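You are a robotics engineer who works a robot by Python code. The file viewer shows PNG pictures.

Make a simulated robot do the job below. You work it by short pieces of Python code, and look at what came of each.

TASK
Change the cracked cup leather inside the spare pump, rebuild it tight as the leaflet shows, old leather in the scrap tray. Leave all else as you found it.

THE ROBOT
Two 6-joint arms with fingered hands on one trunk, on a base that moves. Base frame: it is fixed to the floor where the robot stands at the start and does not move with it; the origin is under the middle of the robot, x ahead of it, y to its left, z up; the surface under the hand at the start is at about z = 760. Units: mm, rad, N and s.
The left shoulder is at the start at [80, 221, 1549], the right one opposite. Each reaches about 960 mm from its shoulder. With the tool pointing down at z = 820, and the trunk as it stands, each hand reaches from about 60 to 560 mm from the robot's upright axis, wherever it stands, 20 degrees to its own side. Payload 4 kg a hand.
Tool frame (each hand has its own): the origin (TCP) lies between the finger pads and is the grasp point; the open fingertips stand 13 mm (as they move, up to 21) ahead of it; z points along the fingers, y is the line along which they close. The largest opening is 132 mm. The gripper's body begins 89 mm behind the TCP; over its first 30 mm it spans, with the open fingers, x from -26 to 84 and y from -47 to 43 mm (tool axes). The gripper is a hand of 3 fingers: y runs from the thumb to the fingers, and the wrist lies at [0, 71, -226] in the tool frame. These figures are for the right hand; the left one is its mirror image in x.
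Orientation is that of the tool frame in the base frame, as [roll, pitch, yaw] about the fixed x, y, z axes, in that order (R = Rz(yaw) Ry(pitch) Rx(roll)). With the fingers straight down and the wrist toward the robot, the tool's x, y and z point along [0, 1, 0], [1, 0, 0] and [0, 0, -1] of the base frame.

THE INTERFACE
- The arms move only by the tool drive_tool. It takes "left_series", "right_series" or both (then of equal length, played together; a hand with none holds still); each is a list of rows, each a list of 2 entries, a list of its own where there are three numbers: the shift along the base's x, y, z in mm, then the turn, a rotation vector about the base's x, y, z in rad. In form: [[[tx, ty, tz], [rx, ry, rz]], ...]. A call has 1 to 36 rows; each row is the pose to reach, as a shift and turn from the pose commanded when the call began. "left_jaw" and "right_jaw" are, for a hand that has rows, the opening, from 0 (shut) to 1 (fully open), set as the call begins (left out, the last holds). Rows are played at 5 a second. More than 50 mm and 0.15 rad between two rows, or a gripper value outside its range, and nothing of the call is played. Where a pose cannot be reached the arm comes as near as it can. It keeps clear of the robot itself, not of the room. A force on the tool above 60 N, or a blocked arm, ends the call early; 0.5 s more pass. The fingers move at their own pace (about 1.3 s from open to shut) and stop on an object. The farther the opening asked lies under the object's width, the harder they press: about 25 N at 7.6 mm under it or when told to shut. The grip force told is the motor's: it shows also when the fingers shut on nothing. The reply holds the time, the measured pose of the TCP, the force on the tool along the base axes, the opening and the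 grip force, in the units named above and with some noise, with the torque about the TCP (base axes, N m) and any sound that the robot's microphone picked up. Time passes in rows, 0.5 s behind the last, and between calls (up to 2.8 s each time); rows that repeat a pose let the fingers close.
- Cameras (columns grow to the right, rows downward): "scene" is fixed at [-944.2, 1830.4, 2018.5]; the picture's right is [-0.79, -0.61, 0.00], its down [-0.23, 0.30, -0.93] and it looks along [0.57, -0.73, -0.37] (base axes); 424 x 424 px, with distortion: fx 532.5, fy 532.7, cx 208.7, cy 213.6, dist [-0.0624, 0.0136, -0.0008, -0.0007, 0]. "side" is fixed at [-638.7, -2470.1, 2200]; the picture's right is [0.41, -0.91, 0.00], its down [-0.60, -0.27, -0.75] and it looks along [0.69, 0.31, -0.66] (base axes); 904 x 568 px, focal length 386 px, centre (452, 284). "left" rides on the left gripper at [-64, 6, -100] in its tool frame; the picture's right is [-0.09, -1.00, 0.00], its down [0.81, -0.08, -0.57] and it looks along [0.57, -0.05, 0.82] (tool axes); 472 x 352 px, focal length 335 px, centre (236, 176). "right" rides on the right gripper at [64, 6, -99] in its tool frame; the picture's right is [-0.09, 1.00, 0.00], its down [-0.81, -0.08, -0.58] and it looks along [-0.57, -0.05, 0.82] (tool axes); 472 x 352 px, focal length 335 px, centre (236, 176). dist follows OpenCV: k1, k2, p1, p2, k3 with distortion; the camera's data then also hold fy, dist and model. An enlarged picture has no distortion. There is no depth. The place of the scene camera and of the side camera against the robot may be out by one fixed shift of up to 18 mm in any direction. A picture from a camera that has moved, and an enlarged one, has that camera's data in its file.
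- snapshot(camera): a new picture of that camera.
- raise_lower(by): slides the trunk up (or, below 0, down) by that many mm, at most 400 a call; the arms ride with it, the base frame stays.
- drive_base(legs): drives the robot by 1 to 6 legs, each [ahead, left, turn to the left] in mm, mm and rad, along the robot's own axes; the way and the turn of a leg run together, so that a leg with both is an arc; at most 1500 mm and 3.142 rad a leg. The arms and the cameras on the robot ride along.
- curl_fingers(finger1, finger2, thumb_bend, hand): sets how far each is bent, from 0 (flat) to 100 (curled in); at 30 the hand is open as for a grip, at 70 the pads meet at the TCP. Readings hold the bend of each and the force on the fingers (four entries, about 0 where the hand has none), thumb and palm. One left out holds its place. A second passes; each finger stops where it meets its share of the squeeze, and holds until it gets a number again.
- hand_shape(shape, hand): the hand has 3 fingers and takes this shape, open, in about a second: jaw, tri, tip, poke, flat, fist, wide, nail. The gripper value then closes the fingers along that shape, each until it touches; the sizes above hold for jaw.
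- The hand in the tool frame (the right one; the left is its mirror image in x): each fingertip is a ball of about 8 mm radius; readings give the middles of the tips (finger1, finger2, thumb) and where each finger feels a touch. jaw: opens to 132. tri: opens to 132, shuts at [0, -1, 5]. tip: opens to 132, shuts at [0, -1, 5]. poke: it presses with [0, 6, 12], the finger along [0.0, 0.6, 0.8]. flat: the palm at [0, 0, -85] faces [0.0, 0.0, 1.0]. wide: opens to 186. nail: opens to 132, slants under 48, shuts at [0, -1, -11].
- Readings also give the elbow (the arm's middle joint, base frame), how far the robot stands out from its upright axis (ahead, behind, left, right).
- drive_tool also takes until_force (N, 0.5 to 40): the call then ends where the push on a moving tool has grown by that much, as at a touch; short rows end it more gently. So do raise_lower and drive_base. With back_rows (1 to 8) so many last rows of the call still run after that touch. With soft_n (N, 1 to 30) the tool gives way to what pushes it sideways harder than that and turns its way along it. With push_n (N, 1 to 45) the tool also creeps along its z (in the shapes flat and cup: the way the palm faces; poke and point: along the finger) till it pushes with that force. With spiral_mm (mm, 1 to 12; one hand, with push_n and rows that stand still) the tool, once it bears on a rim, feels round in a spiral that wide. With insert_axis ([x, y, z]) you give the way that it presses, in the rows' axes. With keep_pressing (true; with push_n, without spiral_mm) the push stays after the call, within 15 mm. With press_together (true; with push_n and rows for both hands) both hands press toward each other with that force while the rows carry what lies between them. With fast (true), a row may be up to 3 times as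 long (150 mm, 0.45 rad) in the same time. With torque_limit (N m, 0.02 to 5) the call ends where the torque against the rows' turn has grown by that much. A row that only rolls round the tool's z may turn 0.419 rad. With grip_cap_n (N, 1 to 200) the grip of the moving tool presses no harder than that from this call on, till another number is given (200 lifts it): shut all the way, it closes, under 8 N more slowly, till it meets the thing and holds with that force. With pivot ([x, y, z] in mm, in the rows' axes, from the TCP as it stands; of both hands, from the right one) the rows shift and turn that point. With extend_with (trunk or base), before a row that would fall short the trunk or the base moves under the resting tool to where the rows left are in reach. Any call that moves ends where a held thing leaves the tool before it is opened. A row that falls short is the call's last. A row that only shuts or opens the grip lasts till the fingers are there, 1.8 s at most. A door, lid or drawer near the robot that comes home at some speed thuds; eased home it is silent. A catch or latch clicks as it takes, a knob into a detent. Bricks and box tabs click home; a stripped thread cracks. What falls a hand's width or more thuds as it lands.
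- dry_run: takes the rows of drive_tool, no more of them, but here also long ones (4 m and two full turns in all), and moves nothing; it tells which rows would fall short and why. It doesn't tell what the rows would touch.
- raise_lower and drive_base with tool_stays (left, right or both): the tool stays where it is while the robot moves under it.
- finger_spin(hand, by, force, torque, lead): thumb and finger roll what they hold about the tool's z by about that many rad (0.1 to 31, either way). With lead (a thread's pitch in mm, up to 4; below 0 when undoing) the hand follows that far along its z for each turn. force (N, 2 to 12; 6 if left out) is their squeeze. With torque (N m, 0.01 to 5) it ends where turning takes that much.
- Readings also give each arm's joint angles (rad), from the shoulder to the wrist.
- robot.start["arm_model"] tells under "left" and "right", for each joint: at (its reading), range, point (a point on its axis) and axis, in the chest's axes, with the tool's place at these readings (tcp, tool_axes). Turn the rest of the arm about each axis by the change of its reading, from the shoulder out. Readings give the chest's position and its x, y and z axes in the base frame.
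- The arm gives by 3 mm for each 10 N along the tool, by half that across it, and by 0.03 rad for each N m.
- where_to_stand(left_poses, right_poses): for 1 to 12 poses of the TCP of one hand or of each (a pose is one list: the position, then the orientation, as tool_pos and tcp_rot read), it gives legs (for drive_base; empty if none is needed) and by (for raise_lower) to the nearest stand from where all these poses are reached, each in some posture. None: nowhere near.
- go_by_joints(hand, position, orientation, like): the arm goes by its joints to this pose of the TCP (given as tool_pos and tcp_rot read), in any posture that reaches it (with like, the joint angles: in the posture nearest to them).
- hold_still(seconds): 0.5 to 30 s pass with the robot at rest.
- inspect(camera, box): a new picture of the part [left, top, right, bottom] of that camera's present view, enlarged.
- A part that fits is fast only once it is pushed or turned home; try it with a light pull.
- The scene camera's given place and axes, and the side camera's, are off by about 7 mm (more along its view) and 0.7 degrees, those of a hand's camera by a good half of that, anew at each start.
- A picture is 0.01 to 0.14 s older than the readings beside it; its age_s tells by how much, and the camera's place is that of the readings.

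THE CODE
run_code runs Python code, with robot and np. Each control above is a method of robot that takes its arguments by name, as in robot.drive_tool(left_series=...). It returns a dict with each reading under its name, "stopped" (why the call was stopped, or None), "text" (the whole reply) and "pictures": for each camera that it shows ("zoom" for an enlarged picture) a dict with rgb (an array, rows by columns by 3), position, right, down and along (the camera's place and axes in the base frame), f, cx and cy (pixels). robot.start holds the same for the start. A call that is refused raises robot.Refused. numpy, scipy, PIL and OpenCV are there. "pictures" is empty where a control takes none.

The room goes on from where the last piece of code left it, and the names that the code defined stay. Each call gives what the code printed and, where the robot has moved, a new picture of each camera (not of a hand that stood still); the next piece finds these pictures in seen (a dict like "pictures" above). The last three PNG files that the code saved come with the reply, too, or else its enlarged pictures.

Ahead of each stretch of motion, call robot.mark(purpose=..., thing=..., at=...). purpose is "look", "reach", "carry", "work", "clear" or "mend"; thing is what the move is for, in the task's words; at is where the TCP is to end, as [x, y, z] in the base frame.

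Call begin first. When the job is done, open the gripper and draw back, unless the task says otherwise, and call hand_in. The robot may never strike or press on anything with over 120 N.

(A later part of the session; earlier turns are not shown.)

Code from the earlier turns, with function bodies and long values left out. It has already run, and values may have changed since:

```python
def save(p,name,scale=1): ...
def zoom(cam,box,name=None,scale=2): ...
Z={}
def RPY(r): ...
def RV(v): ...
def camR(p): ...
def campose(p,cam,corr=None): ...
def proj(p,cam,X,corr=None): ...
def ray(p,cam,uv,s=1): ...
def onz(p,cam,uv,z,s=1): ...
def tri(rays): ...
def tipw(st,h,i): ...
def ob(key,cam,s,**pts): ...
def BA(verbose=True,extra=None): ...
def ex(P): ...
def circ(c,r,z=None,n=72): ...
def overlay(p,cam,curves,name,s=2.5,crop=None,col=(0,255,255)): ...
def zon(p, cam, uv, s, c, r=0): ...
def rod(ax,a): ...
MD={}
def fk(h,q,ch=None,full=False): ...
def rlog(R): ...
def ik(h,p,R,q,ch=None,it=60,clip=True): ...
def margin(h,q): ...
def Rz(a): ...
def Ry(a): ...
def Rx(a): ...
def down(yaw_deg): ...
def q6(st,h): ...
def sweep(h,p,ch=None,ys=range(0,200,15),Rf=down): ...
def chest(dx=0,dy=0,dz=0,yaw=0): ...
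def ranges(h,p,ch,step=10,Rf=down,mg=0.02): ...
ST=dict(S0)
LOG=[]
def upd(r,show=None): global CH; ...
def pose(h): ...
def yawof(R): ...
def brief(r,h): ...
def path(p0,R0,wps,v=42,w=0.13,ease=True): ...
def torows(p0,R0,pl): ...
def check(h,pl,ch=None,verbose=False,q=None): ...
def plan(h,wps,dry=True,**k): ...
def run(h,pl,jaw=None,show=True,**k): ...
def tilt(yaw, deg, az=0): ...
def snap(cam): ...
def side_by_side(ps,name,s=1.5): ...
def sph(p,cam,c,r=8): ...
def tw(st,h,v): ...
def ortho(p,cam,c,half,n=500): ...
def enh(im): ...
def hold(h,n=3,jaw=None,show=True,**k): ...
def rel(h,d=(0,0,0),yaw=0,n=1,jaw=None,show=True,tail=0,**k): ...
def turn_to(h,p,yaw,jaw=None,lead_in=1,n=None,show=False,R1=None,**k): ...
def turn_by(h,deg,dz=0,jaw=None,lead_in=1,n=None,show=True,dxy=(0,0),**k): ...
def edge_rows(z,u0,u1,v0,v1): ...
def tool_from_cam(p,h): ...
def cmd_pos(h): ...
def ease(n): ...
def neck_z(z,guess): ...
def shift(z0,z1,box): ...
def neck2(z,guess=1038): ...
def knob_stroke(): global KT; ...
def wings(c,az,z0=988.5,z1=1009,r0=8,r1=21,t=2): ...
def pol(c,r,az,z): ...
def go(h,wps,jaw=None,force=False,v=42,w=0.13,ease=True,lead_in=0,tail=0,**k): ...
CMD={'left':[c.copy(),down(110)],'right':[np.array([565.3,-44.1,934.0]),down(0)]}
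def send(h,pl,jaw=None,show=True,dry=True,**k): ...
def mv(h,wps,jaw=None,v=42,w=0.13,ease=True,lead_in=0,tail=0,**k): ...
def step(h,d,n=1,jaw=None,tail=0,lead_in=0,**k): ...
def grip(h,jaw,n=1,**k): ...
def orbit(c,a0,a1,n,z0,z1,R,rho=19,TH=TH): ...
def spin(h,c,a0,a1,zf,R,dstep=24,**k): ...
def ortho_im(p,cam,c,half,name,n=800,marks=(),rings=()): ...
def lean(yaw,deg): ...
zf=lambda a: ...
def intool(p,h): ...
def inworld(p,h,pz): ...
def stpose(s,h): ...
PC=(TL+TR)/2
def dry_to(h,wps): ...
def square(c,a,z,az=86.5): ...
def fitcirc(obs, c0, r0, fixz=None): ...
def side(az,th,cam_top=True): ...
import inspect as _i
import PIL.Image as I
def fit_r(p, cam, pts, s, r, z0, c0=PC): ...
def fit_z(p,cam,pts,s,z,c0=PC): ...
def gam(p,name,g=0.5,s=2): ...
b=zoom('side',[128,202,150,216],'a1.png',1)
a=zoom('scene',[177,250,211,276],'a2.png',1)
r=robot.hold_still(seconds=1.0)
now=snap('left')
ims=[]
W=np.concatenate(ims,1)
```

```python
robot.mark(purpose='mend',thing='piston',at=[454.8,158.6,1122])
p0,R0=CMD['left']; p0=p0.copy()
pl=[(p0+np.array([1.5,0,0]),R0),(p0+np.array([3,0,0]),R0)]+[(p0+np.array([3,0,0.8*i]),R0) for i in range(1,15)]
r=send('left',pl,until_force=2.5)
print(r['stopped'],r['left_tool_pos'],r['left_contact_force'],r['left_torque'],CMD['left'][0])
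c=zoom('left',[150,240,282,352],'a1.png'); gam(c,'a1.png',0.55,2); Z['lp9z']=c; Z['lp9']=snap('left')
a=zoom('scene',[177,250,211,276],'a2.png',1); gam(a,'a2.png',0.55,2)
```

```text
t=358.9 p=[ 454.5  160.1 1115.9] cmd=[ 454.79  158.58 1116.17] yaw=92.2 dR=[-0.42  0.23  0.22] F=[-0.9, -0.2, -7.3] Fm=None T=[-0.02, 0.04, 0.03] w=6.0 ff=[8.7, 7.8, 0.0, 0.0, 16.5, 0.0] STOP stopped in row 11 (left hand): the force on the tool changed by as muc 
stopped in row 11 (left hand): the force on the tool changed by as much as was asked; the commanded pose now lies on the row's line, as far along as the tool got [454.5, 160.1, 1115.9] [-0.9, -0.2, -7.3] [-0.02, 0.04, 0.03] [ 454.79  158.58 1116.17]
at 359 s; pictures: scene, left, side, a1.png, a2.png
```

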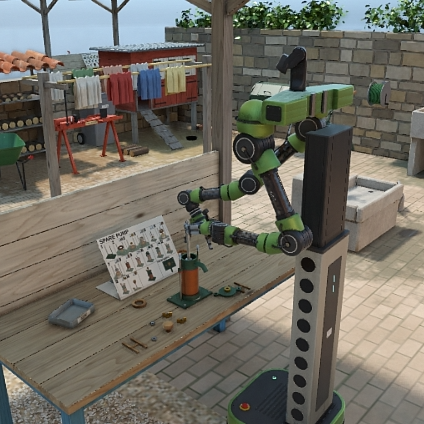

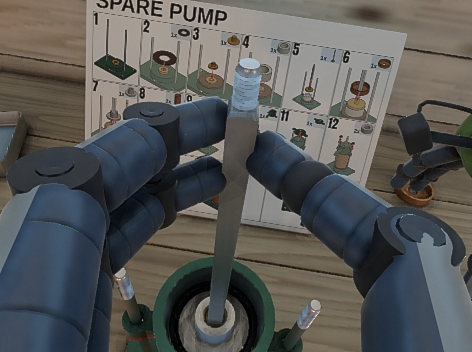

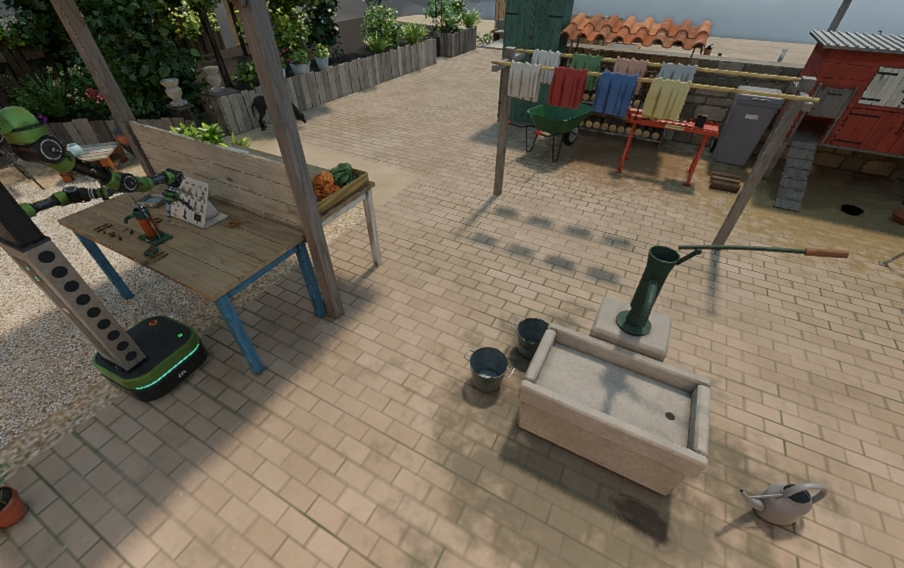

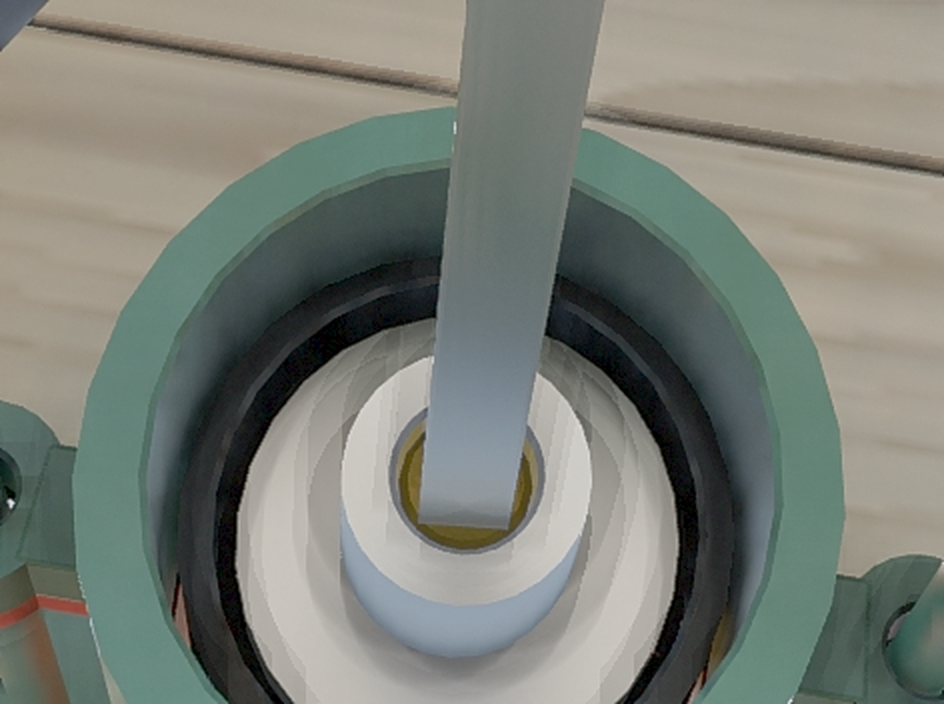

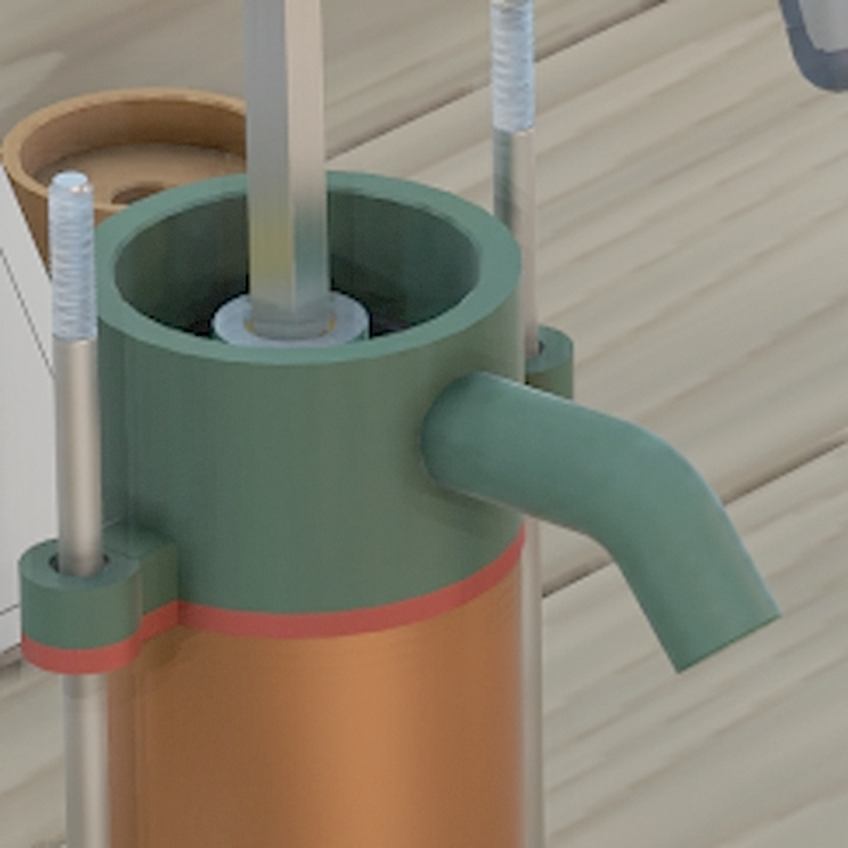

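```python
robot.mark(purpose='mend',thing='piston',at=[452.2,158.6,1016])
p0,R0=CMD['left']; p0=p0.copy()
zs=[1114.5,1112]+list(np.arange(1108,1027,-5.0))+list(np.arange(1025,1010,-1.5))
print(len(zs))
pl=[(np.array([453.6 if i==0 else 452.3,158.6,z]),R0) for i,z in enumerate(zs)]
r=send('left',pl,until_force=3.5)
print(r['stopped'],r['left_tool_pos'],r['left_contact_force'],r['left_torque'],CMD['left'][0])
Z['lp10']=snap('left')
a=zoom('scene',[168,228,212,272],'a2.png',1); gam(a,'a2.png',0.7,2)
for l in LOG:
    t=l if isinstance(l,str) else l['text']
    if 'left_shape: tip' in t:
        import re
        print(re.findall(r'left_grip_width.*|left_bend.*|left_fingertips.*',t))
```

```text
, 'left_bend: [60.0, 61.0, 59.0]', 'left_fingertips: [[-11.8, 25.1, 5.4], [12.5, 22.9, 5.1], [0.3, -25.4, 2.2]]']
['left_grip_width: 48.9', 'left_bend: [55.0, 55.0, 55.0]', 'left_fingertips: [[-12.3, 32.4, 5.0], [11.8, 33.4, 5.9], [0.3, -33.2, 4.2]]']
['left_grip_width: 36.1', 'left_bend: [59.0, 60.0, 59.0]', 'left_fingertips: [[-12.0, 25.9, 5.3], [11.6, 23.8, 4.5], [-0.4, -27.1, 4.4]]']
['left_grip_width: 50.2', 'left_bend: [55.0, 55.0, 55.0]', 'left_fingertips: [[-12.6, 32.6, 4.7], [12.4, 31.1, 4.9], [-0.5, -34.0, 3.8]]']
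['left_grip_width: 36.2', 'left_bend: [60.0, 60.0, 59.0]', 'left_fingertips: [[-11.1, 25.5, 4.7], [11.6, 24.4, 5.1], [0.0, -27.0, 3.5]]']
['left_grip_width: 50.1', 'left_bend: [55.0, 55.0, 55.0]', 'left_fingertips: [[-11.6, 32.6, 5.0], [11.8, 32.0, 4.5], [0.2, -34.1, 3.6]]']
['left_grip_width: 36.5', 'left_bend: [60.0, 61.0, 59.0]', 'left_fingertips: [[-12.2, 24.4, 5.1], [12.4, 22.8, 3.8], [0.6, -27.4, 3.2]]']
['left_grip_width: 49.5', 'left_bend: [55.0, 55.0, 55.0]', 'left_fingertips: [[-12.6, 32.1, 4.6], [11.5, 33.7, 5.3], [0.4, -34.1, 4.0]]']
['left_grip_width: 37.3', 'left_bend: [60.0, 61.0, 58.0]', 'left_fingertips: [[-12.3, 25.2, 4.9], [11.9, 22.9, 3.8], [0.5, -26.4, 3.3]]']
['left_grip_width: 50.2', 'left_bend: [55.0, 55.0, 54.0]', 'left_fingertips: [[-12.3, 31.9, 5.6], [11.3, 31.6, 4.9], [0.2, -34.2, 4.5]]']
['left_grip_width: 36.5', 'left_bend: [60.0, 61.0, 58.0]', 'left_fingertips: [[-12.4, 24.6, 5.2], [12.6, 23.6, 5.1], [0.4, -27.2, 2.9]]']
['left_grip_width: 50.5', 'left_bend: [55.0, 55.0, 54.0]', 'left_fingertips: [[-12.1, 32.9, 5.1], [12.3, 32.0, 5.1], [-0.6, -33.6, 3.5]]']
['left_grip_width: 36.1', 'left_bend: [60.0, 61.0, 58.0]', 'left_fingertips: [[-11.2, 24.3, 4.6], [12.1, 24.7, 5.2], [-0.3, -27.1, 3.3]]']
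['left_grip_width: 51.0', 'left_bend: [55.0, 55.0, 54.0]', 'left_fingertips: [[-11.9, 32.9, 5.4], [11.7, 33.5, 5.9], [0.2, -35.5, 4.1]]']
['left_grip_width: 36.0', 'left_bend: [60.0, 61.0, 58.0]', 'left_fingertips: [[-11.3, 25.3, 4.5], [11.9, 24.2, 4.7], [-0.2, -27.0, 4.4]]']
['left_grip_width: 49.5', 'left_bend: [55.0, 55.0, 55.0]', 'left_fingertips: [[-12.0, 32.1, 4.5], [12.0, 31.8, 5.1], [-0.3, -34.4, 4.3]]']
['left_grip_width: 37.6', 'left_bend: [60.0, 61.0, 58.0]', 'left_fingertips: [[-12.6, 24.3, 5.0], [11.7, 24.3, 4.5], [0.6, -26.8, 3.0]]']
['left_grip_width: 49.2', 'left_bend: [55.0, 55.0, 55.0]', 'left_fingertips: [[-12.9, 31.8, 4.8], [12.1, 33.3, 5.5], [-0.2, -34.2, 4.1]]']
['left_grip_width: 37.3', 'left_bend: [59.0, 61.0, 59.0]', 'left_fingertips: [[-11.6, 26.2, 4.8], [12.2, 23.4, 4.7], [0.7, -26.9, 3.9]]']
['left_grip_width: 50.1', 'left_bend: [55.0, 55.0, 55.0]', 'left_fingertips: [[-12.0, 32.0, 5.7], [11.7, 32.5, 5.8], [-0.1, -33.8, 4.1]]']
['left_grip_width: 36.4', 'left_bend: [60.0, 61.0, 59.0]', 'left_fingertips: [[-12.1, 24.1, 5.1], [12.3, 23.9, 3.8], [0.8, -27.0, 3.5]]']
['left_grip_width: 50.6', 'left_bend: [55.0, 55.0, 54.0]', 'left_fingertips: [[-12.4, 32.6, 6.2], [11.9, 32.7, 5.5], [0.3, -34.2, 5.3]]']
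['left_grip_width: 36.1', 'left_bend: [60.0, 61.0, 58.0]', 'left_fingertips: [[-12.2, 24.6, 4.8], [12.3, 23.1, 5.1], [0.2, -27.0, 3.3]]']
['left_grip_width: 50.7', 'left_bend: [55.0, 55.0, 54.0]', 'left_fingertips: [[-12.0, 32.4, 5.8], [12.3, 31.6, 5.1], [-0.5, -34.3, 4.3]]']
['left_grip_width: 36.8', 'left_bend: [60.0, 61.0, 58.0]', 'left_fingertips: [[-12.1, 24.9, 4.7], [11.7, 23.5, 4.5], [0.4, -26.9, 3.1]]']
['left_grip_width: 50.9', 'left_bend: [55.0, 55.0, 54.0]', 'left_fingertips: [[-12.1, 33.2, 5.2], [12.1, 32.5, 5.1], [0.5, -35.4, 4.9]]']
['left_grip_width: 36.5', 'left_bend: [59.0, 60.0, 59.0]', 'left_fingertips: [[-12.2, 26.3, 5.0], [12.2, 23.7, 3.7], [0.5, -26.4, 3.6]]']
['left_grip_width: 49.8', 'left_bend: [55.0, 55.0, 55.0]', 'left_fingertips: [[-11.7, 33.1, 5.6], [11.7, 32.8, 6.5], [0.3, -33.9, 3.5]]']
['left_grip_width: 36.8', 'left_bend: [60.0, 61.0, 58.0]', 'left_fingertips: [[-12.8, 25.3, 5.1], [12.5, 24.2, 5.0], [0.0, -26.3, 2.8]]']
['left_grip_width: 50.1', 'left_bend: [55.0, 55.0, 54.0]', 'left_fingertips: [[-11.3, 33.1, 6.1], [12.1, 33.1, 4.7], [0.2, -34.3, 3.9]]']
['left_grip_width: 36.1', 'left_bend: [60.0, 61.0, 58.0]', 'left_fingertips: [[-12.3, 25.3, 4.8], [12.1, 23.4, 4.8], [-0.1, -27.0, 3.7]]']
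['left_grip_width: 50.2', 'left_bend: [55.0, 55.0, 54.0]', 'left_fingertips: [[-11.8, 32.1, 4.9], [11.5, 32.0, 5.1], [0.3, -33.3, 3.2]]']
['left_grip_width: 37.3', 'left_bend: [60.0, 61.0, 58.0]', 'left_fingertips: [[-12.5, 25.1, 5.4], [12.4, 23.8, 3.6], [0.1, -26.7, 3.7]]']
['left_grip_width: 50.0', 'left_bend: [55.0, 55.0, 55.0]', 'left_fingertips: [[-11.9, 33.1, 5.1], [11.1, 32.8, 5.6], [-0.2, -33.9, 3.5]]']
['left_grip_width: 37.7', 'left_bend: [59.0, 60.0, 58.0]', 'left_fingertips: [[-11.8, 25.8, 4.9], [12.0, 23.5, 4.7], [-0.5, -26.1, 3.1]]']
['left_grip_width: 37.8', 'left_bend: [60.0, 60.0, 58.0]', 'left_fingertips: [[-11.8, 25.8, 4.9], [12.0, 23.5, 4.7], [-0.5, -26.1, 3.1]]']
['left_grip_width: 37.6', 'left_bend: [60.0, 61.0, 58.0]', 'left_fingertips: [[-11.8, 25.8, 4.9], [12.0, 23.5, 4.7], [-0.5, -26.1, 3.1]]']
['left_grip_width: 37.0', 'left_bend: [60.0, 61.0, 59.0]', 'left_fingertips: [[-12.3, 24.7, 3.2], [12.1, 24.1, 3.6], [-0.2, -27.1, 3.6]]']
['left_grip_width: 99.8', 'left_bend: [40.0, 40.0, 40.0]', 'left_fingertips: [[-12.5, 57.4, 5.7], [12.4, 58.2, 5.3], [0.1, -58.2, 4.2]]']
['left_grip_width: 99.8', 'left_bend: [40.0, 40.0, 40.0]', 'left_fingertips: [[-12.5, 57.4, 5.7], [12.4, 58.2, 5.3], [0.1, -58.2, 4.2]]']
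['left_grip_width: 99.8', 'left_bend: [40.0, 40.0, 40.0]', 'left_fingertips: [[-12.5, 57.4, 5.7], [12.4, 58.2, 5.3], [0.1, -58.2, 4.2]]']
['left_grip_width: 99.8', 'left_bend: [40.0, 40.0, 40.0]', 'left_fingertips: [[-12.5, 57.4, 5.7], [12.4, 58.2, 5.3], [-1.0, -59.8, 4.5]]']
['left_grip_width: 100.3', 'left_bend: [40.0, 40.0, 39.0]', 'left_fingertips: [[-12.5, 57.4, 5.7], [12.4, 58.2, 5.3], [0.3, -59.4, 3.1]]']
['left_grip_width: 99.0', 'left_bend: [40.0, 40.0, 40.0]', 'left_fingertips: [[-12.5, 57.4, 5.7], [12.4, 58.2, 5.3], [-0.1, -57.4, 4.3]]']
['left_grip_width: 98.9', 'left_bend: [40.0, 40.0, 40.0]', 'left_fingertips: [[-12.5, 57.4, 5.7], [12.4, 58.2, 5.3], [0.3, -57.3, 4.2]]']
['left_grip_width: 100.9', 'left_bend: [40.0, 40.0, 39.0]', 'left_fingertips: [[-12.5, 57.4, 5.7], [12.4, 58.2, 5.3], [0.3, -59.4, 4.1]]']
['left_grip_width: 100.2', 'left_bend: [40.0, 40.0, 40.0]', 'left_fingertips: [[-12.5, 57.4, 5.7], [12.4, 58.2, 5.3], [0.0, -59.4, 4.4]]']
['left_grip_width: 100.1', 'left_bend: [40.0, 40.0, 40.0]', 'left_fingertips: [[-12.5, 57.4, 5.7], [12.4, 58.2, 5.3], [0.4, -60.7, 4.5]]']
['left_grip_width: 100.6', 'left_bend: [40.0, 40.0, 39.0]', 'left_fingertips: [[-12.5, 57.4, 5.7], [12.4, 58.2, 5.3], [0.9, -57.8, 4.3]]']
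['left_grip_width: 28.4', 'left_bend: [62.0, 62.0, 61.0]', 'left_fingertips: [[-11.7, 22.5, 4.7], [11.3, 22.8, 5.0], [-0.6, -22.3, 3.7]]']
['left_grip_width: 28.3', 'left_bend: [62.0, 62.0, 61.0]', 'left_fingertips: [[-11.7, 22.5, 4.7], [11.3, 22.8, 5.0], [-0.6, -22.3, 3.7]]']
['left_grip_width: 8.1', 'left_bend: [67.0, 68.0, 67.0]', 'left_fingertips: [[-11.9, 13.2, 6.2], [11.7, 11.0, 4.8], [0.1, -14.3, 3.9]]']
['left_grip_width: 9.1', 'left_bend: [67.0, 69.0, 67.0]', 'left_fingertips: [[-12.2, 12.6, 5.4], [12.1, 10.3, 4.9], [0.1, -14.3, 3.9]]']
['left_grip_width: 8.5', 'left_bend: [67.0, 69.0, 67.0]', 'left_fingertips: [[-11.9, 11.8, 4.8], [12.1, 10.3, 4.9], [0.1, -14.3, 3.9]]']
['left_grip_width: 9.5', 'left_bend: [68.0, 69.0, 67.0]', 'left_fingertips: [[-11.9, 11.8, 4.8], [12.1, 10.3, 4.9], [0.4, -13.0, 4.1]]']
['left_grip_width: 7.8', 'left_bend: [67.0, 69.0, 67.0]', 'left_fingertips: [[-11.9, 11.8, 4.8], [12.1, 10.3, 4.9], [0.4, -13.0, 4.1]]']
['left_grip_width: 16.1', 'left_bend: [65.0, 66.0, 65.0]', 'left_fingertips: [[-12.0, 17.0, 4.9], [12.3, 13.7, 4.7], [0.0, -14.7, 2.9]]']
['left_grip_width: 34.6', 'left_bend: [60.0, 60.0, 59.0]', 'left_fingertips: [[-12.2, 25.0, 5.5], [11.9, 25.0, 4.7], [-0.2, -27.1, 4.4]]']
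at 365 s; pictures: scene, left, side, a2.png
```

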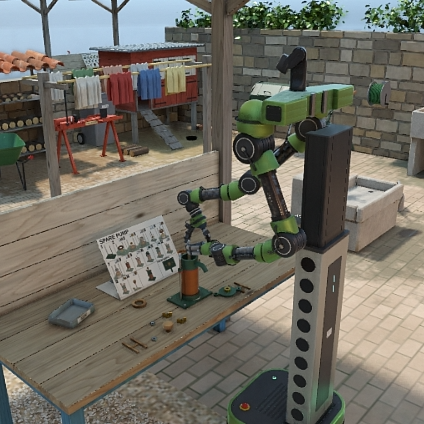

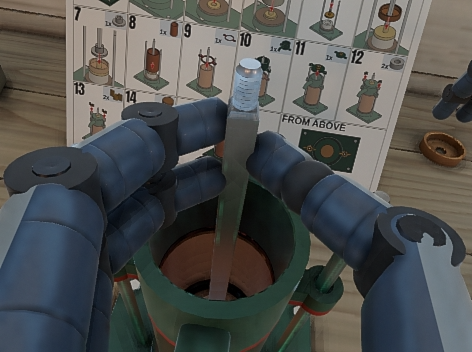

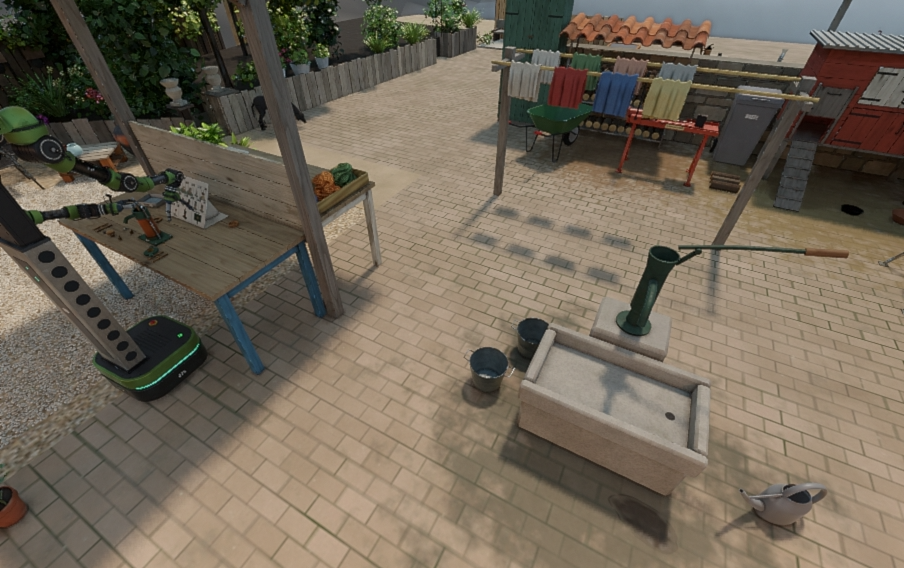

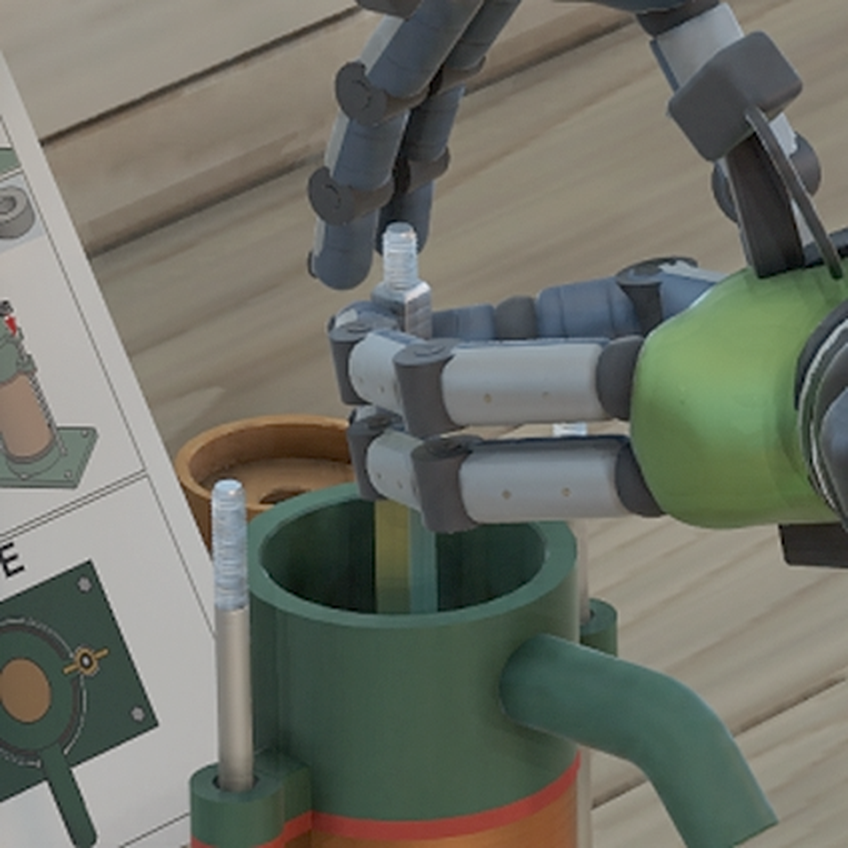

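```python
print(r['stopped'],r['left_tool_pos'],r['left_contact_force'],r['left_torque'],CMD['left'][0])
print(zon(a,'scene',(400,229),2,PC), zon(Z['bore'],'scene',(294,143),1.5,PC))
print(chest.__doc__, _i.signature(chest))
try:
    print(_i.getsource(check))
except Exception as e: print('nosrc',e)
import dis
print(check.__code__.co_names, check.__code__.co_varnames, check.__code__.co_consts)
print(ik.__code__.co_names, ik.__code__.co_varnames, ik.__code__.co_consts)
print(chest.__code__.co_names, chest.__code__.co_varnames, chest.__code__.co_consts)
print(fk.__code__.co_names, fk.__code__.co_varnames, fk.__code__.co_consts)
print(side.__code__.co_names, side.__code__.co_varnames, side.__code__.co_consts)
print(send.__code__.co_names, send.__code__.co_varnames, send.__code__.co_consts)
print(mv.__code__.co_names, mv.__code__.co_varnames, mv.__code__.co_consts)
```

```text
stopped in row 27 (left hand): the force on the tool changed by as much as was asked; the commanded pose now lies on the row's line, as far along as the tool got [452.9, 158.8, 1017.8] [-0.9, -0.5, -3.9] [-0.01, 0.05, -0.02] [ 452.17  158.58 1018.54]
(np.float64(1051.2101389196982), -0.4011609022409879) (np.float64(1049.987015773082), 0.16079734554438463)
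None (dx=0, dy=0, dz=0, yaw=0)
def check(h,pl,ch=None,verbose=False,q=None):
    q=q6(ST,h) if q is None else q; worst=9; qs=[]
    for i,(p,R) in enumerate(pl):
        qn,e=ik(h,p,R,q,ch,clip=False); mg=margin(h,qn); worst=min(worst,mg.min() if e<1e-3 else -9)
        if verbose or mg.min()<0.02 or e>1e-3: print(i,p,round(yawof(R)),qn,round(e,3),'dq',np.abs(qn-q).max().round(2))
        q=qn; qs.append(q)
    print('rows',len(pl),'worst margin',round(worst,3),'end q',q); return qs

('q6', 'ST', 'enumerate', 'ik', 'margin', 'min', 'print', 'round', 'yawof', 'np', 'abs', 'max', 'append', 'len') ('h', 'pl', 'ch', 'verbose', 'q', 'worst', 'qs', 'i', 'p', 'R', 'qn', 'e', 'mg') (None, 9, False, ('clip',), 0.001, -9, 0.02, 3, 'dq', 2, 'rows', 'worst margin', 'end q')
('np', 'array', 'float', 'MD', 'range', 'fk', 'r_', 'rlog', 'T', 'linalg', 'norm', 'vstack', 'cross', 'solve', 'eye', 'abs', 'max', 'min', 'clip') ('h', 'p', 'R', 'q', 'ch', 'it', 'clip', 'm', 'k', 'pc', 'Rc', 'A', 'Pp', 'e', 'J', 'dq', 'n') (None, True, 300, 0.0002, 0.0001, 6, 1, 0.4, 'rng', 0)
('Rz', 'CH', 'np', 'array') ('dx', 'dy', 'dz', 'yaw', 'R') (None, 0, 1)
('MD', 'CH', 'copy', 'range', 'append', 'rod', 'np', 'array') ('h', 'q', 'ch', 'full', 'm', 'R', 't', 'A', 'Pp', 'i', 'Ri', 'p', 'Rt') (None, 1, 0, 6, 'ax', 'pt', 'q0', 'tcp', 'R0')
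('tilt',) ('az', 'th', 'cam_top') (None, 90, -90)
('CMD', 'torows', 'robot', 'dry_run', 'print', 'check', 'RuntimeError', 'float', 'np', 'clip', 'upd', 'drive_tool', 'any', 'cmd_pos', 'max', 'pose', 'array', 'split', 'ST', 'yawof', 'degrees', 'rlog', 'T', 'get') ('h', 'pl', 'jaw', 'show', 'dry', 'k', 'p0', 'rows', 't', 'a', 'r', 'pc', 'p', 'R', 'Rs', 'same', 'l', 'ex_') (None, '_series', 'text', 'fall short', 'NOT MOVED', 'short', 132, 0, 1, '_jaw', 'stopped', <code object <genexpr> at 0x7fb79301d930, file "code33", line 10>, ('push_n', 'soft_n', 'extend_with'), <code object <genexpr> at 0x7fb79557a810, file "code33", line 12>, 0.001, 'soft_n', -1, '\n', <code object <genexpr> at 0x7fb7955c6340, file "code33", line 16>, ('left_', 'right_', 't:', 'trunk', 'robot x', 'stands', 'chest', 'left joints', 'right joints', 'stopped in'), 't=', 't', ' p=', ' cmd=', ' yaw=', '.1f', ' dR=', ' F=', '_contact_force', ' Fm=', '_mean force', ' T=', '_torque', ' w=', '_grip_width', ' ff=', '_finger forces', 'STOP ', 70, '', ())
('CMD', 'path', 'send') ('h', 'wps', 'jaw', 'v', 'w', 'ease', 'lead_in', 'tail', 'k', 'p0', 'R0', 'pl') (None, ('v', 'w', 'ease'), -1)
at 365 s; pictures: none, as the robot has not moved
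```

```python
rng_=np.random.default_rng(0)
def sols(h,p,R,ch,n=14,seed=None):
    out=[]; rg=MD[h]['rng']
    seeds=[q6(ST,h)]+([seed] if seed is not None else [])+[rng_.uniform(rg[:,0],rg[:,1]) for _ in range(n)]
    for s in seeds:
        q,e=ik(h,np.array(p,float),R,s,ch,it=40)
        if e<1e-3 and not any(np.abs(q-o).max()<0.05 for o in out): out.append(q)
    return out
def best(h,p,R,ch,n=10):
    s=sols(h,p,R,ch,n)
    return [(q.round(2).tolist(),round(margin(h,q).min(),2)) for q in s]
print('right now',q6(ST,'right'),'left now',q6(ST,'left'))
for dz in (0,-150,-250,-350):
    ch=chest(dz=dz); print('--- dz',dz)
    for nm,h,p,R in [
      ('R leather y0 t0','right',(781,-174,775),down(0)),
      ('R leather y0 t15','right',(781,-174,775),tilt(0,15,0)),
      ('R leather y180','right',(781,-174,775),down(180)),
      ('R leather y-90 t25','right',(781,-174,775),side(4,25,False)),
      ('R leather y90 t25','right',(781,-174,775),side(4,25,True)),
      ('R head y-35','right',(455,160,958),tilt(-35,27,55)),
      ('R head y-35 up','right',(455,160,1110),tilt(-35,27,55)),
      ('R head y140','right',(455,160,958),tilt(140,27,50)),
      ('R head y140 up','right',(455,160,1110),tilt(140,27,50)),
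      ('L rod','left',(452,160,1013),side(2,78)),
      ('L rod up','left',(452,160,1135),side(2,78)),
      ('L rod ring','left',(595,350,965),side(10,78)),
      ('L ring low cb','left',(599,352,785),side(14,28,False)),
      ('L ring hi cb','left',(599,352,1020),side(14,28,False)),
      ('L ring low ct','left',(599,352,785),side(14,28,True)),
      ('L ring hi ct','left',(599,352,1020),side(14,28,True)),
      ('L tray cb','left',(760,595,780),side(28,28,False)),
      ('L tray ct','left',(760,595,780),side(28,28,True)),
      ]:
        print(nm,best(h,p,R,ch,6))
```

```text
right now [-0.31  0.65  0.7   0.22 -2.01  0.33] left now [-0.   -0.56  1.8   1.72 -0.67 -0.18]
--- dz 0
R leather y0 t0 []
R leather y0 t15 []
R leather y180 []
R leather y-90 t25 []
R leather y90 t25 []
R head y-35 [([-0.6, 0.2, 1.39, 0.81, -1.49, 1.01], np.float64(0.52)), ([-0.6, 0.2, 1.39, -2.33, 1.49, -2.13], np.float64(0.52))]
R head y-35 up [([-0.6, 0.25, 1.77, 0.83, -1.78, 1.32], np.float64(0.23)), ([-0.6, 0.25, 1.77, -2.31, 1.78, -1.82], np.float64(0.23))]
R head y140 [([-0.94, 0.14, 1.47, -0.76, -1.29, -1.23], np.float64(0.72)), ([-0.94, 0.14, 1.47, 2.38, 1.29, 1.91], np.float64(0.48))]
R head y140 up [([-0.94, 0.19, 1.85, -0.73, -1.61, -1.53], np.float64(0.4)), ([-0.94, 0.19, 1.85, 2.42, 1.61, 1.61], np.float64(0.4))]
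L rod [([0.01, -0.54, 1.77, 1.73, -0.69, -0.2], np.float64(0.61))]
L rod up [([0.01, -0.63, 2.19, 1.34, -0.7, 0.3], np.float64(0.38)), ([0.01, -0.63, 2.19, -1.8, 0.7, -2.84], np.float64(0.16))]
L rod ring [([0.51, -0.04, 1.23, 1.61, -1.03, -0.21], np.float64(0.98))]
L ring low cb [([0.08, 0.43, 0.48, -1.07, -0.91, -0.53], np.float64(0.45)), ([0.08, 0.43, 0.48, 2.07, 0.91, 2.61], np.float64(0.39))]
L ring hi cb [([0.08, 0.15, 1.63, -0.77, -1.46, -1.27], np.float64(0.54)), ([0.08, 0.15, 1.63, 2.37, 1.46, 1.87], np.float64(0.49))]
L ring low ct [([0.41, 0.43, 0.48, 1.07, -0.91, 0.52], np.float64(0.44))]
L ring hi ct [([0.41, 0.15, 1.63, 0.77, -1.47, 1.27], np.float64(0.54)), ([0.41, 0.15, 1.63, -2.37, 1.47, -1.87], np.float64(0.49))]
L tray cb []
L tray ct []
--- dz -150
R leather y0 t0 []
R leather y0 t15 []
R leather y180 []
R leather y-90 t25 []
R leather y90 t25 []
R head y-35 [([-0.6, 0.25, 1.77, 0.83, -1.78, 1.32], np.float64(0.23)), ([-0.6, 0.25, 1.77, -2.31, 1.78, -1.82], np.float64(0.23))]
R head y-35 up []
R head y140 [([-0.94, 0.19, 1.84, -0.73, -1.6, -1.52], np.float64(0.4)), ([-0.94, 0.19, 1.84, 2.42, 1.6, 1.62], np.float64(0.4))]
R head y140 up [([-0.94, 0.41, 2.04, -0.78, -1.91, -1.81], np.float64(0.1)), ([-0.94, 0.41, 2.04, 2.36, 1.91, 1.33], np.float64(0.1))]
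L rod [([0.01, -0.64, 2.27, 1.25, -0.72, 0.42], np.float64(0.29))]
L rod up []
L rod ring [([0.51, -0.14, 1.79, 1.34, -1.07, 0.31], np.float64(0.78))]
L ring low cb [([0.08, 0.15, 1.38, -0.8, -1.29, -1.09], np.float64(0.72))]
L ring hi cb [([0.08, 0.27, 1.93, -0.78, -1.76, -1.56], np.float64(0.24)), ([0.08, 0.27, 1.93, 2.36, 1.76, 1.58], np.float64(0.24))]
L ring low ct [([0.41, 0.16, 1.37, 0.81, -1.29, 1.09], np.float64(0.72)), ([0.41, 0.16, 1.37, -2.34, 1.29, -2.05], np.float64(0.53))]
L ring hi ct [([0.41, 0.27, 1.93, 0.78, -1.77, 1.56], np.float64(0.24)), ([0.41, 0.27, 1.93, -2.36, 1.77, -1.58], np.float64(0.24))]
L tray cb []
L tray ct []
--- dz -250
R leather y0 t0 []
R leather y0 t15 []
R leather y180 []
R leather y-90 t25 [([0.05, 0.71, 0.79, 0.79, -1.27, 1.14], np.float64(0.73)), ([0.05, 0.71, 0.79, -2.35, 1.27, -2.0], np.float64(0.51))]
R leather y90 t25 [([-0.18, 0.71, 0.79, -0.78, -1.27, -1.14], np.float64(0.74)), ([-0.18, 0.71, 0.79, 2.36, 1.27, 2.0], np.float64(0.51))]
R head y-35 [([-0.6, 0.37, 1.91, 0.9, -1.95, 1.53], np.float64(0.06))]
R head y-35 up []
R head y140 [([-0.94, 0.32, 1.99, -0.75, -1.81, -1.71], np.float64(0.2)), ([-0.94, 0.32, 1.99, 2.39, 1.81, 1.43], np.float64(0.2))]
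R head y140 up []
L rod [([0.01, -0.61, 2.55, 0.97, -0.86, 0.81], np.float64(0.02))]
L rod up []
L rod ring [([0.51, -0.11, 2.05, 1.2, -1.16, 0.63], np.float64(0.51))]
L ring low cb [([0.08, 0.15, 1.67, -0.77, -1.49, -1.3], np.float64(0.51)), ([0.08, 0.15, 1.67, 2.37, 1.5, 1.84], np.float64(0.49))]
L ring hi cb [([0.08, 0.43, 2.03, -0.84, -1.95, -1.77], np.float64(0.06)), ([0.08, 0.43, 2.03, 2.3, 1.95, 1.38], np.float64(0.06))]
L ring low ct [([0.41, 0.15, 1.67, 0.77, -1.5, 1.3], np.float64(0.51)), ([0.41, 0.15, 1.67, -2.37, 1.5, -1.84], np.float64(0.49))]
L ring hi ct [([0.41, 0.43, 2.03, 0.84, -1.95, 1.76], np.float64(0.06))]
L tray cb []
L tray ct []
--- dz -350
R leather y0 t0 []
R leather y0 t15 []
R leather y180 []
R leather y-90 t25 [([0.05, 0.7, 1.1, 0.75, -1.49, 1.35], np.float64(0.52))]
R leather y90 t25 [([-0.18, 0.7, 1.1, -0.74, -1.49, -1.36], np.float64(0.52))]
R head y-35 []
R head y-35 up []
R head y140 [([-0.94, 0.51, 2.06, -0.81, -1.99, -1.9], np.float64(0.01)), ([-0.94, 0.51, 2.06, 2.33, 1.99, 1.24], np.float64(0.01))]
R head y140 up []
L rod []
L rod up []
L rod ring [([0.51, 0.0, 2.25, 1.1, -1.28, 0.93], np.float64(0.31))]
L ring low cb [([0.08, 0.23, 1.87, -0.77, -1.7, -1.5], np.float64(0.31))]
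L ring hi cb []
L ring low ct [([0.41, 0.23, 1.87, 0.77, -1.7, 1.49], np.float64(0.31)), ([0.41, 0.23, 1.87, -2.37, 1.7, -1.65], np.float64(0.31))]
L ring hi ct []
L tray cb [([0.4, 0.98, 0.58, -0.79, -1.25, -1.16], np.float64(0.54))]
L tray ct [([0.61, 0.99, 0.54, 0.8, -1.26, 1.13], np.float64(0.51)), ([0.61, 0.99, 0.54, -2.35, 1.26, -2.02], np.float64(0.51))]
at 365 s; pictures: none, as the robot has not moved
```

```python
def send2(plL,plR,jl=None,jr=None,dry=True,**k):
    n=max(len(plL),len(plR)); plL=plL+[plL[-1]]*(n-len(plL)); plR=plR+[plR[-1]]*(n-len(plR))
    a={'left_series':torows(*CMD['left'],plL),'right_series':torows(*CMD['right'],plR)}
    if dry:
        t=robot.dry_run(**a)['text']
        if 'fall short' in t: print('NOT MOVED',t); raise RuntimeError('short')
    if jl is not None: a['left_jaw']=float(np.clip(jl/132,0,1))
    if jr is not None: a['right_jaw']=float(np.clip(jr/132,0,1))
    r=upd(robot.drive_tool(**a,**k))
    for h,pl in(('left',plL),('right',plR)):
        CMD[h]=[cmd_pos(h),pose(h)[1]] if r['stopped'] else [np.array(pl[-1][0],float),pl[-1][1]]
        p,R=pose(h)
        print(f"{h} t={ST['t']} p={p} cmd={CMD[h][0]} dR={np.degrees(rlog(R@CMD[h][1].T))} F={ST[h+'_contact_force']} w={ST[h+'_grip_width']} ff={ST[h+'_finger forces']}")
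    ex_=[l for l in r['text'].split('\n') if not any(l.startswith(q) for q in('left_','right_','t:','trunk','robot x','stands','chest','left joints','right joints'))]
    if ex_: print(ex_)
    return r
A=np.array
Rh=tilt(-35,22,55); HEAD_AT=A([454.8,158.6,960.2])
pL,RL=CMD['left']; pL=pL.copy()
plL=[(pL+A([0,0,-1.5]),RL)]*3+path(pL+A([0,0,-1.5]),RL,[(A([418,158,1028]),RL),(A([408,215,1050]),RL),(A([420,330,1060]),RL)])
pR,RR=CMD['right']
plR=[(pR,RR)]*3+path(pR,RR,[(A([535,-20,1030]),tilt(-15,14,55)),(A([470,110,1082]),Rh),(HEAD_AT+A([0,0,105]),Rh),(HEAD_AT+A([0,0,70]),Rh)],v=32)
print(len(plL),len(plR))
check('left',plL); qs=check('right',plR)
check('right',[(HEAD_AT+A([0,0,z]),Rh) for z in (0,50,100,150)],q=qs[-1])
for i in range(max(len(plL),len(plR))):
    print(i,plL[min(i,len(plL)-1)][0],plR[min(i,len(plR)-1)][0])
print(robot.dry_run(left_series=torows(pL,RL,plL+[plL[-1]]*(len(plR)-len(plL))),right_series=torows(pR,RR,plR))['text'][:400])
```

```text
11 17
rows 11 worst margin 0.387 end q [ 0.97 -0.44  1.86  1.4  -1.62 -0.02]
0 [565.3 -44.1 934. ] 0 [-0.31  0.67  0.66  0.21 -1.99  0.33] 0.0 dq 0.04
1 [565.3 -44.1 934. ] 0 [-0.31  0.67  0.66  0.21 -1.99  0.33] 0.0 dq 0.0
2 [565.3 -44.1 934. ] 0 [-0.31  0.67  0.66  0.21 -1.99  0.33] 0.0 dq 0.0
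3 [563.78 -43.97 941.23] -1 [-0.3   0.63  0.75  0.24 -2.03  0.35] 0.0 dq 0.09
4 [558.88 -42.14 962.77] -4 [-0.29  0.55  0.95  0.3  -2.11  0.41] 0.0 dq 0.2
5 [551.35 -36.52 990.77] -8 [-0.28  0.47  1.16  0.4  -2.17  0.51] 0.0 dq 0.21
6 [ 541.88  -27.17 1017.11] -12 [-0.27  0.41  1.34  0.51 -2.2   0.63] 0.0 dq 0.18
7 [ 529.31  -13.1  1037.91] -18 [-0.28  0.35  1.48  0.62 -2.18  0.76] 0.0 dq 0.14
8 [ 515.98    8.29 1053.25] -22 [-0.31  0.32  1.56  0.7  -2.15  0.89] 0.0 dq 0.13
9 [ 503.44   32.4  1064.86] -25 [-0.35  0.29  1.62  0.76 -2.1   1.01] 0.0 dq 0.11
10 [ 491.49   57.93 1073.7 ] -28 [-0.4   0.27  1.67  0.8  -2.04  1.11] 0.0 dq 0.1
rows 17 worst margin -0.189 end q [-0.61  0.25  1.56  0.79 -1.69  1.23]
rows 4 worst margin 0.165 end q [-0.61  0.3   1.73  0.82 -1.84  1.39]
0 [ 452.17  158.58 1017.04] [565.3 -44.1 934. ]
1 [ 452.17  158.58 1017.04] [565.3 -44.1 934. ]
2 [ 452.17  158.58 1017.04] [565.3 -44.1 934. ]
3 [ 443.39  158.3  1019.09] [563.78 -43.97 941.23]
4 [ 418.04  158.   1027.95] [558.88 -42.14 962.77]
5 [ 409.58  188.12 1043.4 ] [551.35 -36.52 990.77]
6 [ 408.03  223.22 1051.25] [ 541.88  -27.17 1017.11]
7 [ 409.1   258.97 1055.9 ] [ 529.31  -13.1  1037.91]
8 [ 412.74  294.71 1058.94] [ 515.98    8.29 1053.25]
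9 [ 417.81  321.25 1059.93] [ 503.44   32.4  1064.86]
10 [ 420.  330. 1060.] [ 491.49   57.93 1073.7 ]
11 [ 420.  330. 1060.] [ 480.06   84.5  1079.74]
12 [ 420.  330. 1060.] [ 469.3   111.9  1081.96]
13 [ 420.  330. 1060.] [ 460.38  139.59 1077.1 ]
14 [ 420.  330. 1060.] [ 454.8   158.6  1059.76]
15 [ 420.  330. 1060.] [ 454.8   158.6  1037.59]
16 [ 420.  330. 1060.] [ 454.8  158.6 1030.2]
left hand would fall short: row 6, 7, 8, 9, 10, 11, 12, 13, 14, 15, 16, 17 (row 6: the arm would meet the robot's body; short by 7.0 mm and 0.0 rad; another posture of the arm reaches the last pose; with extend_with the robot looks for a place from which the rows are in reach)
right hand would fall short: row 4, 5, 6, 7, 8, 9, 10, 11, 12, 13, 14, 15, 16, 17 (row 4: joint 5 at its end (1 is at the
at 365 s; pictures: scene, side
```

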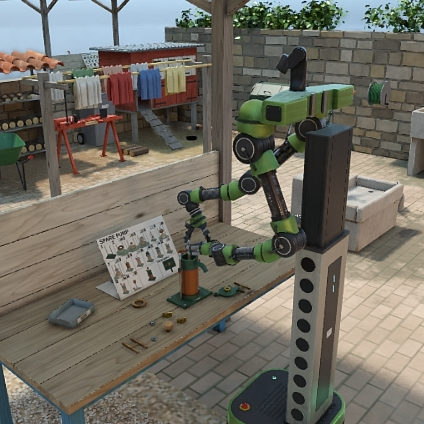

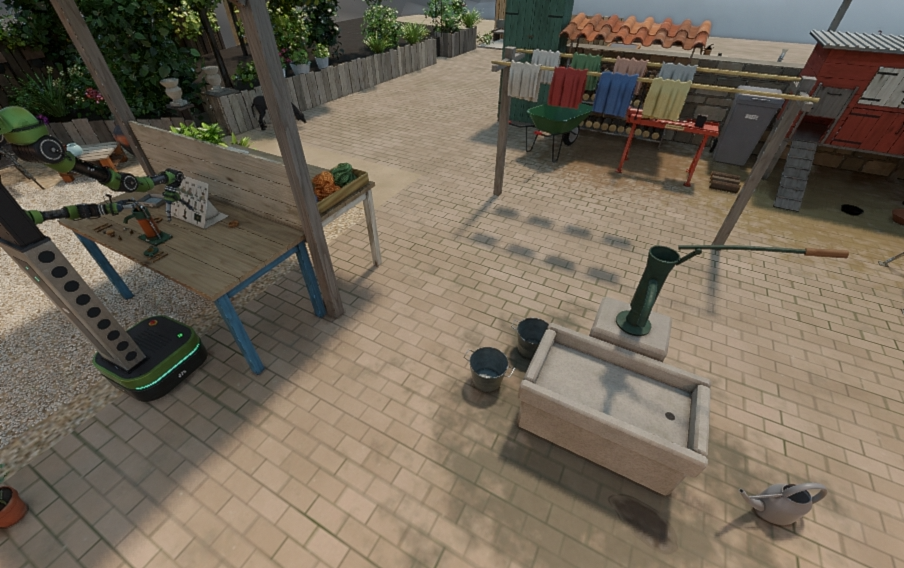

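```python
def dry(h,pl):
    t=robot.dry_run(**{h+'_series':torows(*CMD[h],pl)})['text']
    return t[:260] if 'fall short' in t else 'ok'
for wp in ([(A([424,158,1030]),RL),(A([428,175,1075]),side(6,76)),(A([480,300,1095]),side(20,72))],
           [(A([424,158,1030]),RL),(A([428,175,1075]),side(6,76)),(A([480,320,1095]),side(25,70))],
           [(A([424,158,1030]),RL),(A([428,175,1075]),side(6,76)),(A([500,320,1095]),side(20,70))]):
    plL=[(pL+A([0,0,-1.5]),RL)]*3+path(pL+A([0,0,-1.5]),RL,wp)
    check('left',plL); print(dry('left',plL))
for wp in ([(A([520,-50,975]),tilt(-8,12,25)),(A([475,10,1055]),tilt(-25,22,40)),(A([458,115,1082]),Rh),(HEAD_AT+A([0,0,105]),Rh),(HEAD_AT+A([0,0,70]),Rh)],):
    plR=[(pR,RR)]*2+path(pR,RR,wp,v=36)
    qs=check('right',plR); print(dry('right',plR))
    for i in range(len(plR)): print(i,plL[min(i,len(plL)-1)][0],plR[i][0],qs[i])
```

```text
rows 11 worst margin 0.46 end q [ 0.39 -0.52  2.08  1.24 -0.79  0.44]
left hand would fall short: row 9, 10, 11 (row 9: the arm would meet the robot's body; short by 7.0 mm and 0.017 rad; no clear posture reaches the last pose from here; it does with the base 71.0 mm ahead and 71.0 to the left; it does with the tool turned by [-
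rows 11 worst margin 0.446 end q [ 0.39 -0.51  2.1   1.15 -0.73  0.57]
left hand would fall short: row 9, 10, 11 (row 9: the arm would meet the robot's body; short by 5.0 mm and 0.017 rad; no clear posture reaches the last pose from here; it does with the base 71.0 mm ahead and 71.0 to the left; it does with the tool turned by [-
rows 11 worst margin 0.46 end q [ 0.44 -0.44  2.05  1.18 -0.87  0.53]
left hand would fall short: row 9, 10, 11 (row 9: the arm would meet the robot's body; short by 33.0 mm and 0.052 rad; the last pose is in reach with the trunk moved by -150.0 mm; with extend_with the robot looks for a place from which the rows are in reach)
l
0 [565.3 -44.1 934. ] 0 [-0.31  0.67  0.66  0.21 -1.99  0.33] 0.0 dq 0.04
1 [565.3 -44.1 934. ] 0 [-0.31  0.67  0.66  0.21 -1.99  0.33] 0.0 dq 0.0
2 [558.97 -46.02 938.64] -1 [-0.3   0.59  0.81  0.23 -2.04  0.35] 0.0 dq 0.15
3 [540.94 -49.23 953.25] -4 [-0.3   0.44  1.12  0.29 -2.1   0.42] 0.0 dq 0.31
4 [520.48 -50.   974.4 ] -8 [-0.29  0.29  1.4   0.35 -2.12  0.51] 0.0 dq 0.28
5 [ 502.88  -41.16 1001.4 ] -14 [-0.29  0.22  1.57  0.47 -2.14  0.64] 0.0 dq 0.17
6 [ 489.4   -22.8  1027.05] -19 [-0.31  0.18  1.69  0.57 -2.12  0.77] 0.0 dq 0.14
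7 [ 478.23    0.87 1049.23] -25 [-0.34  0.15  1.79  0.65 -2.07  0.91] 0.0 dq 0.14
8 [ 469.78   30.18 1064.08] -29 [-0.39  0.15  1.82  0.72 -2.02  1.04] 0.0 dq 0.13
rows 15 worst margin -0.13 end q [-0.61  0.25  1.56  0.79 -1.69  1.23]
right hand would fall short: row 3, 4, 5, 6, 7, 8, 9, 10, 11, 12, 13, 14, 15 (row 3: joint 5 at its end (1 is at the shoulder); short by 8.0 mm and 0.035 rad; another posture of the arm reaches the last pose; with extend_with the robot looks for a place from w
0 [ 452.17  158.58 1017.04] [565.3 -44.1 934. ] [-0.31  0.67  0.66  0.21 -1.99  0.33]
1 [ 452.17  158.58 1017.04] [565.3 -44.1 934. ] [-0.31  0.67  0.66  0.21 -1.99  0.33]
2 [ 452.17  158.58 1017.04] [558.97 -46.02 938.64] [-0.3   0.59  0.81  0.23 -2.04  0.35]
3 [ 442.15  158.25 1019.18] [540.94 -49.23 953.25] [-0.3   0.44  1.12  0.29 -2.1   0.42]
4 [ 424.26  159.21 1038.52] [520.48 -50.   974.4 ] [-0.29  0.29  1.4   0.35 -2.12  0.51]
5 [ 428.11  175.39 1075.21] [ 502.88  -41.16 1001.4 ] [-0.29  0.22  1.57  0.47 -2.14  0.64]
6 [ 442.64  211.67 1087.  ] [ 489.4   -22.8  1027.05] [-0.31  0.18  1.69  0.57 -2.12  0.77]
7 [ 460.94  247.98 1092.12] [ 478.23    0.87 1049.23] [-0.34  0.15  1.79  0.65 -2.07  0.91]
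8 [ 480.29  284.05 1094.39] [ 469.78   30.18 1064.08] [-0.39  0.15  1.82  0.72 -2.02  1.04]
9 [ 495.06  311.02 1094.97] [ 464.16   62.45 1074.42] [-0.44  0.17  1.81  0.77 -1.97  1.15]
10 [ 500.  320. 1095.] [ 459.95   95.93 1080.81] [-0.5   0.2   1.78  0.81 -1.9   1.25]
11 [ 500.  320. 1095.] [ 456.76  129.96 1080.17] [-0.56  0.24  1.72  0.82 -1.83  1.3 ]
12 [ 500.  320. 1095.] [ 454.8   158.6  1064.57] [-0.61  0.26  1.64  0.8  -1.76  1.3 ]
13 [ 500.  320. 1095.] [ 454.8   158.6  1038.79] [-0.61  0.25  1.58  0.79 -1.71  1.24]
14 [ 500.  320. 1095.] [ 454.8  158.6 1030.2] [-0.61  0.25  1.56  0.79 -1.69  1.23]
at 365 s; pictures: scene, side
```

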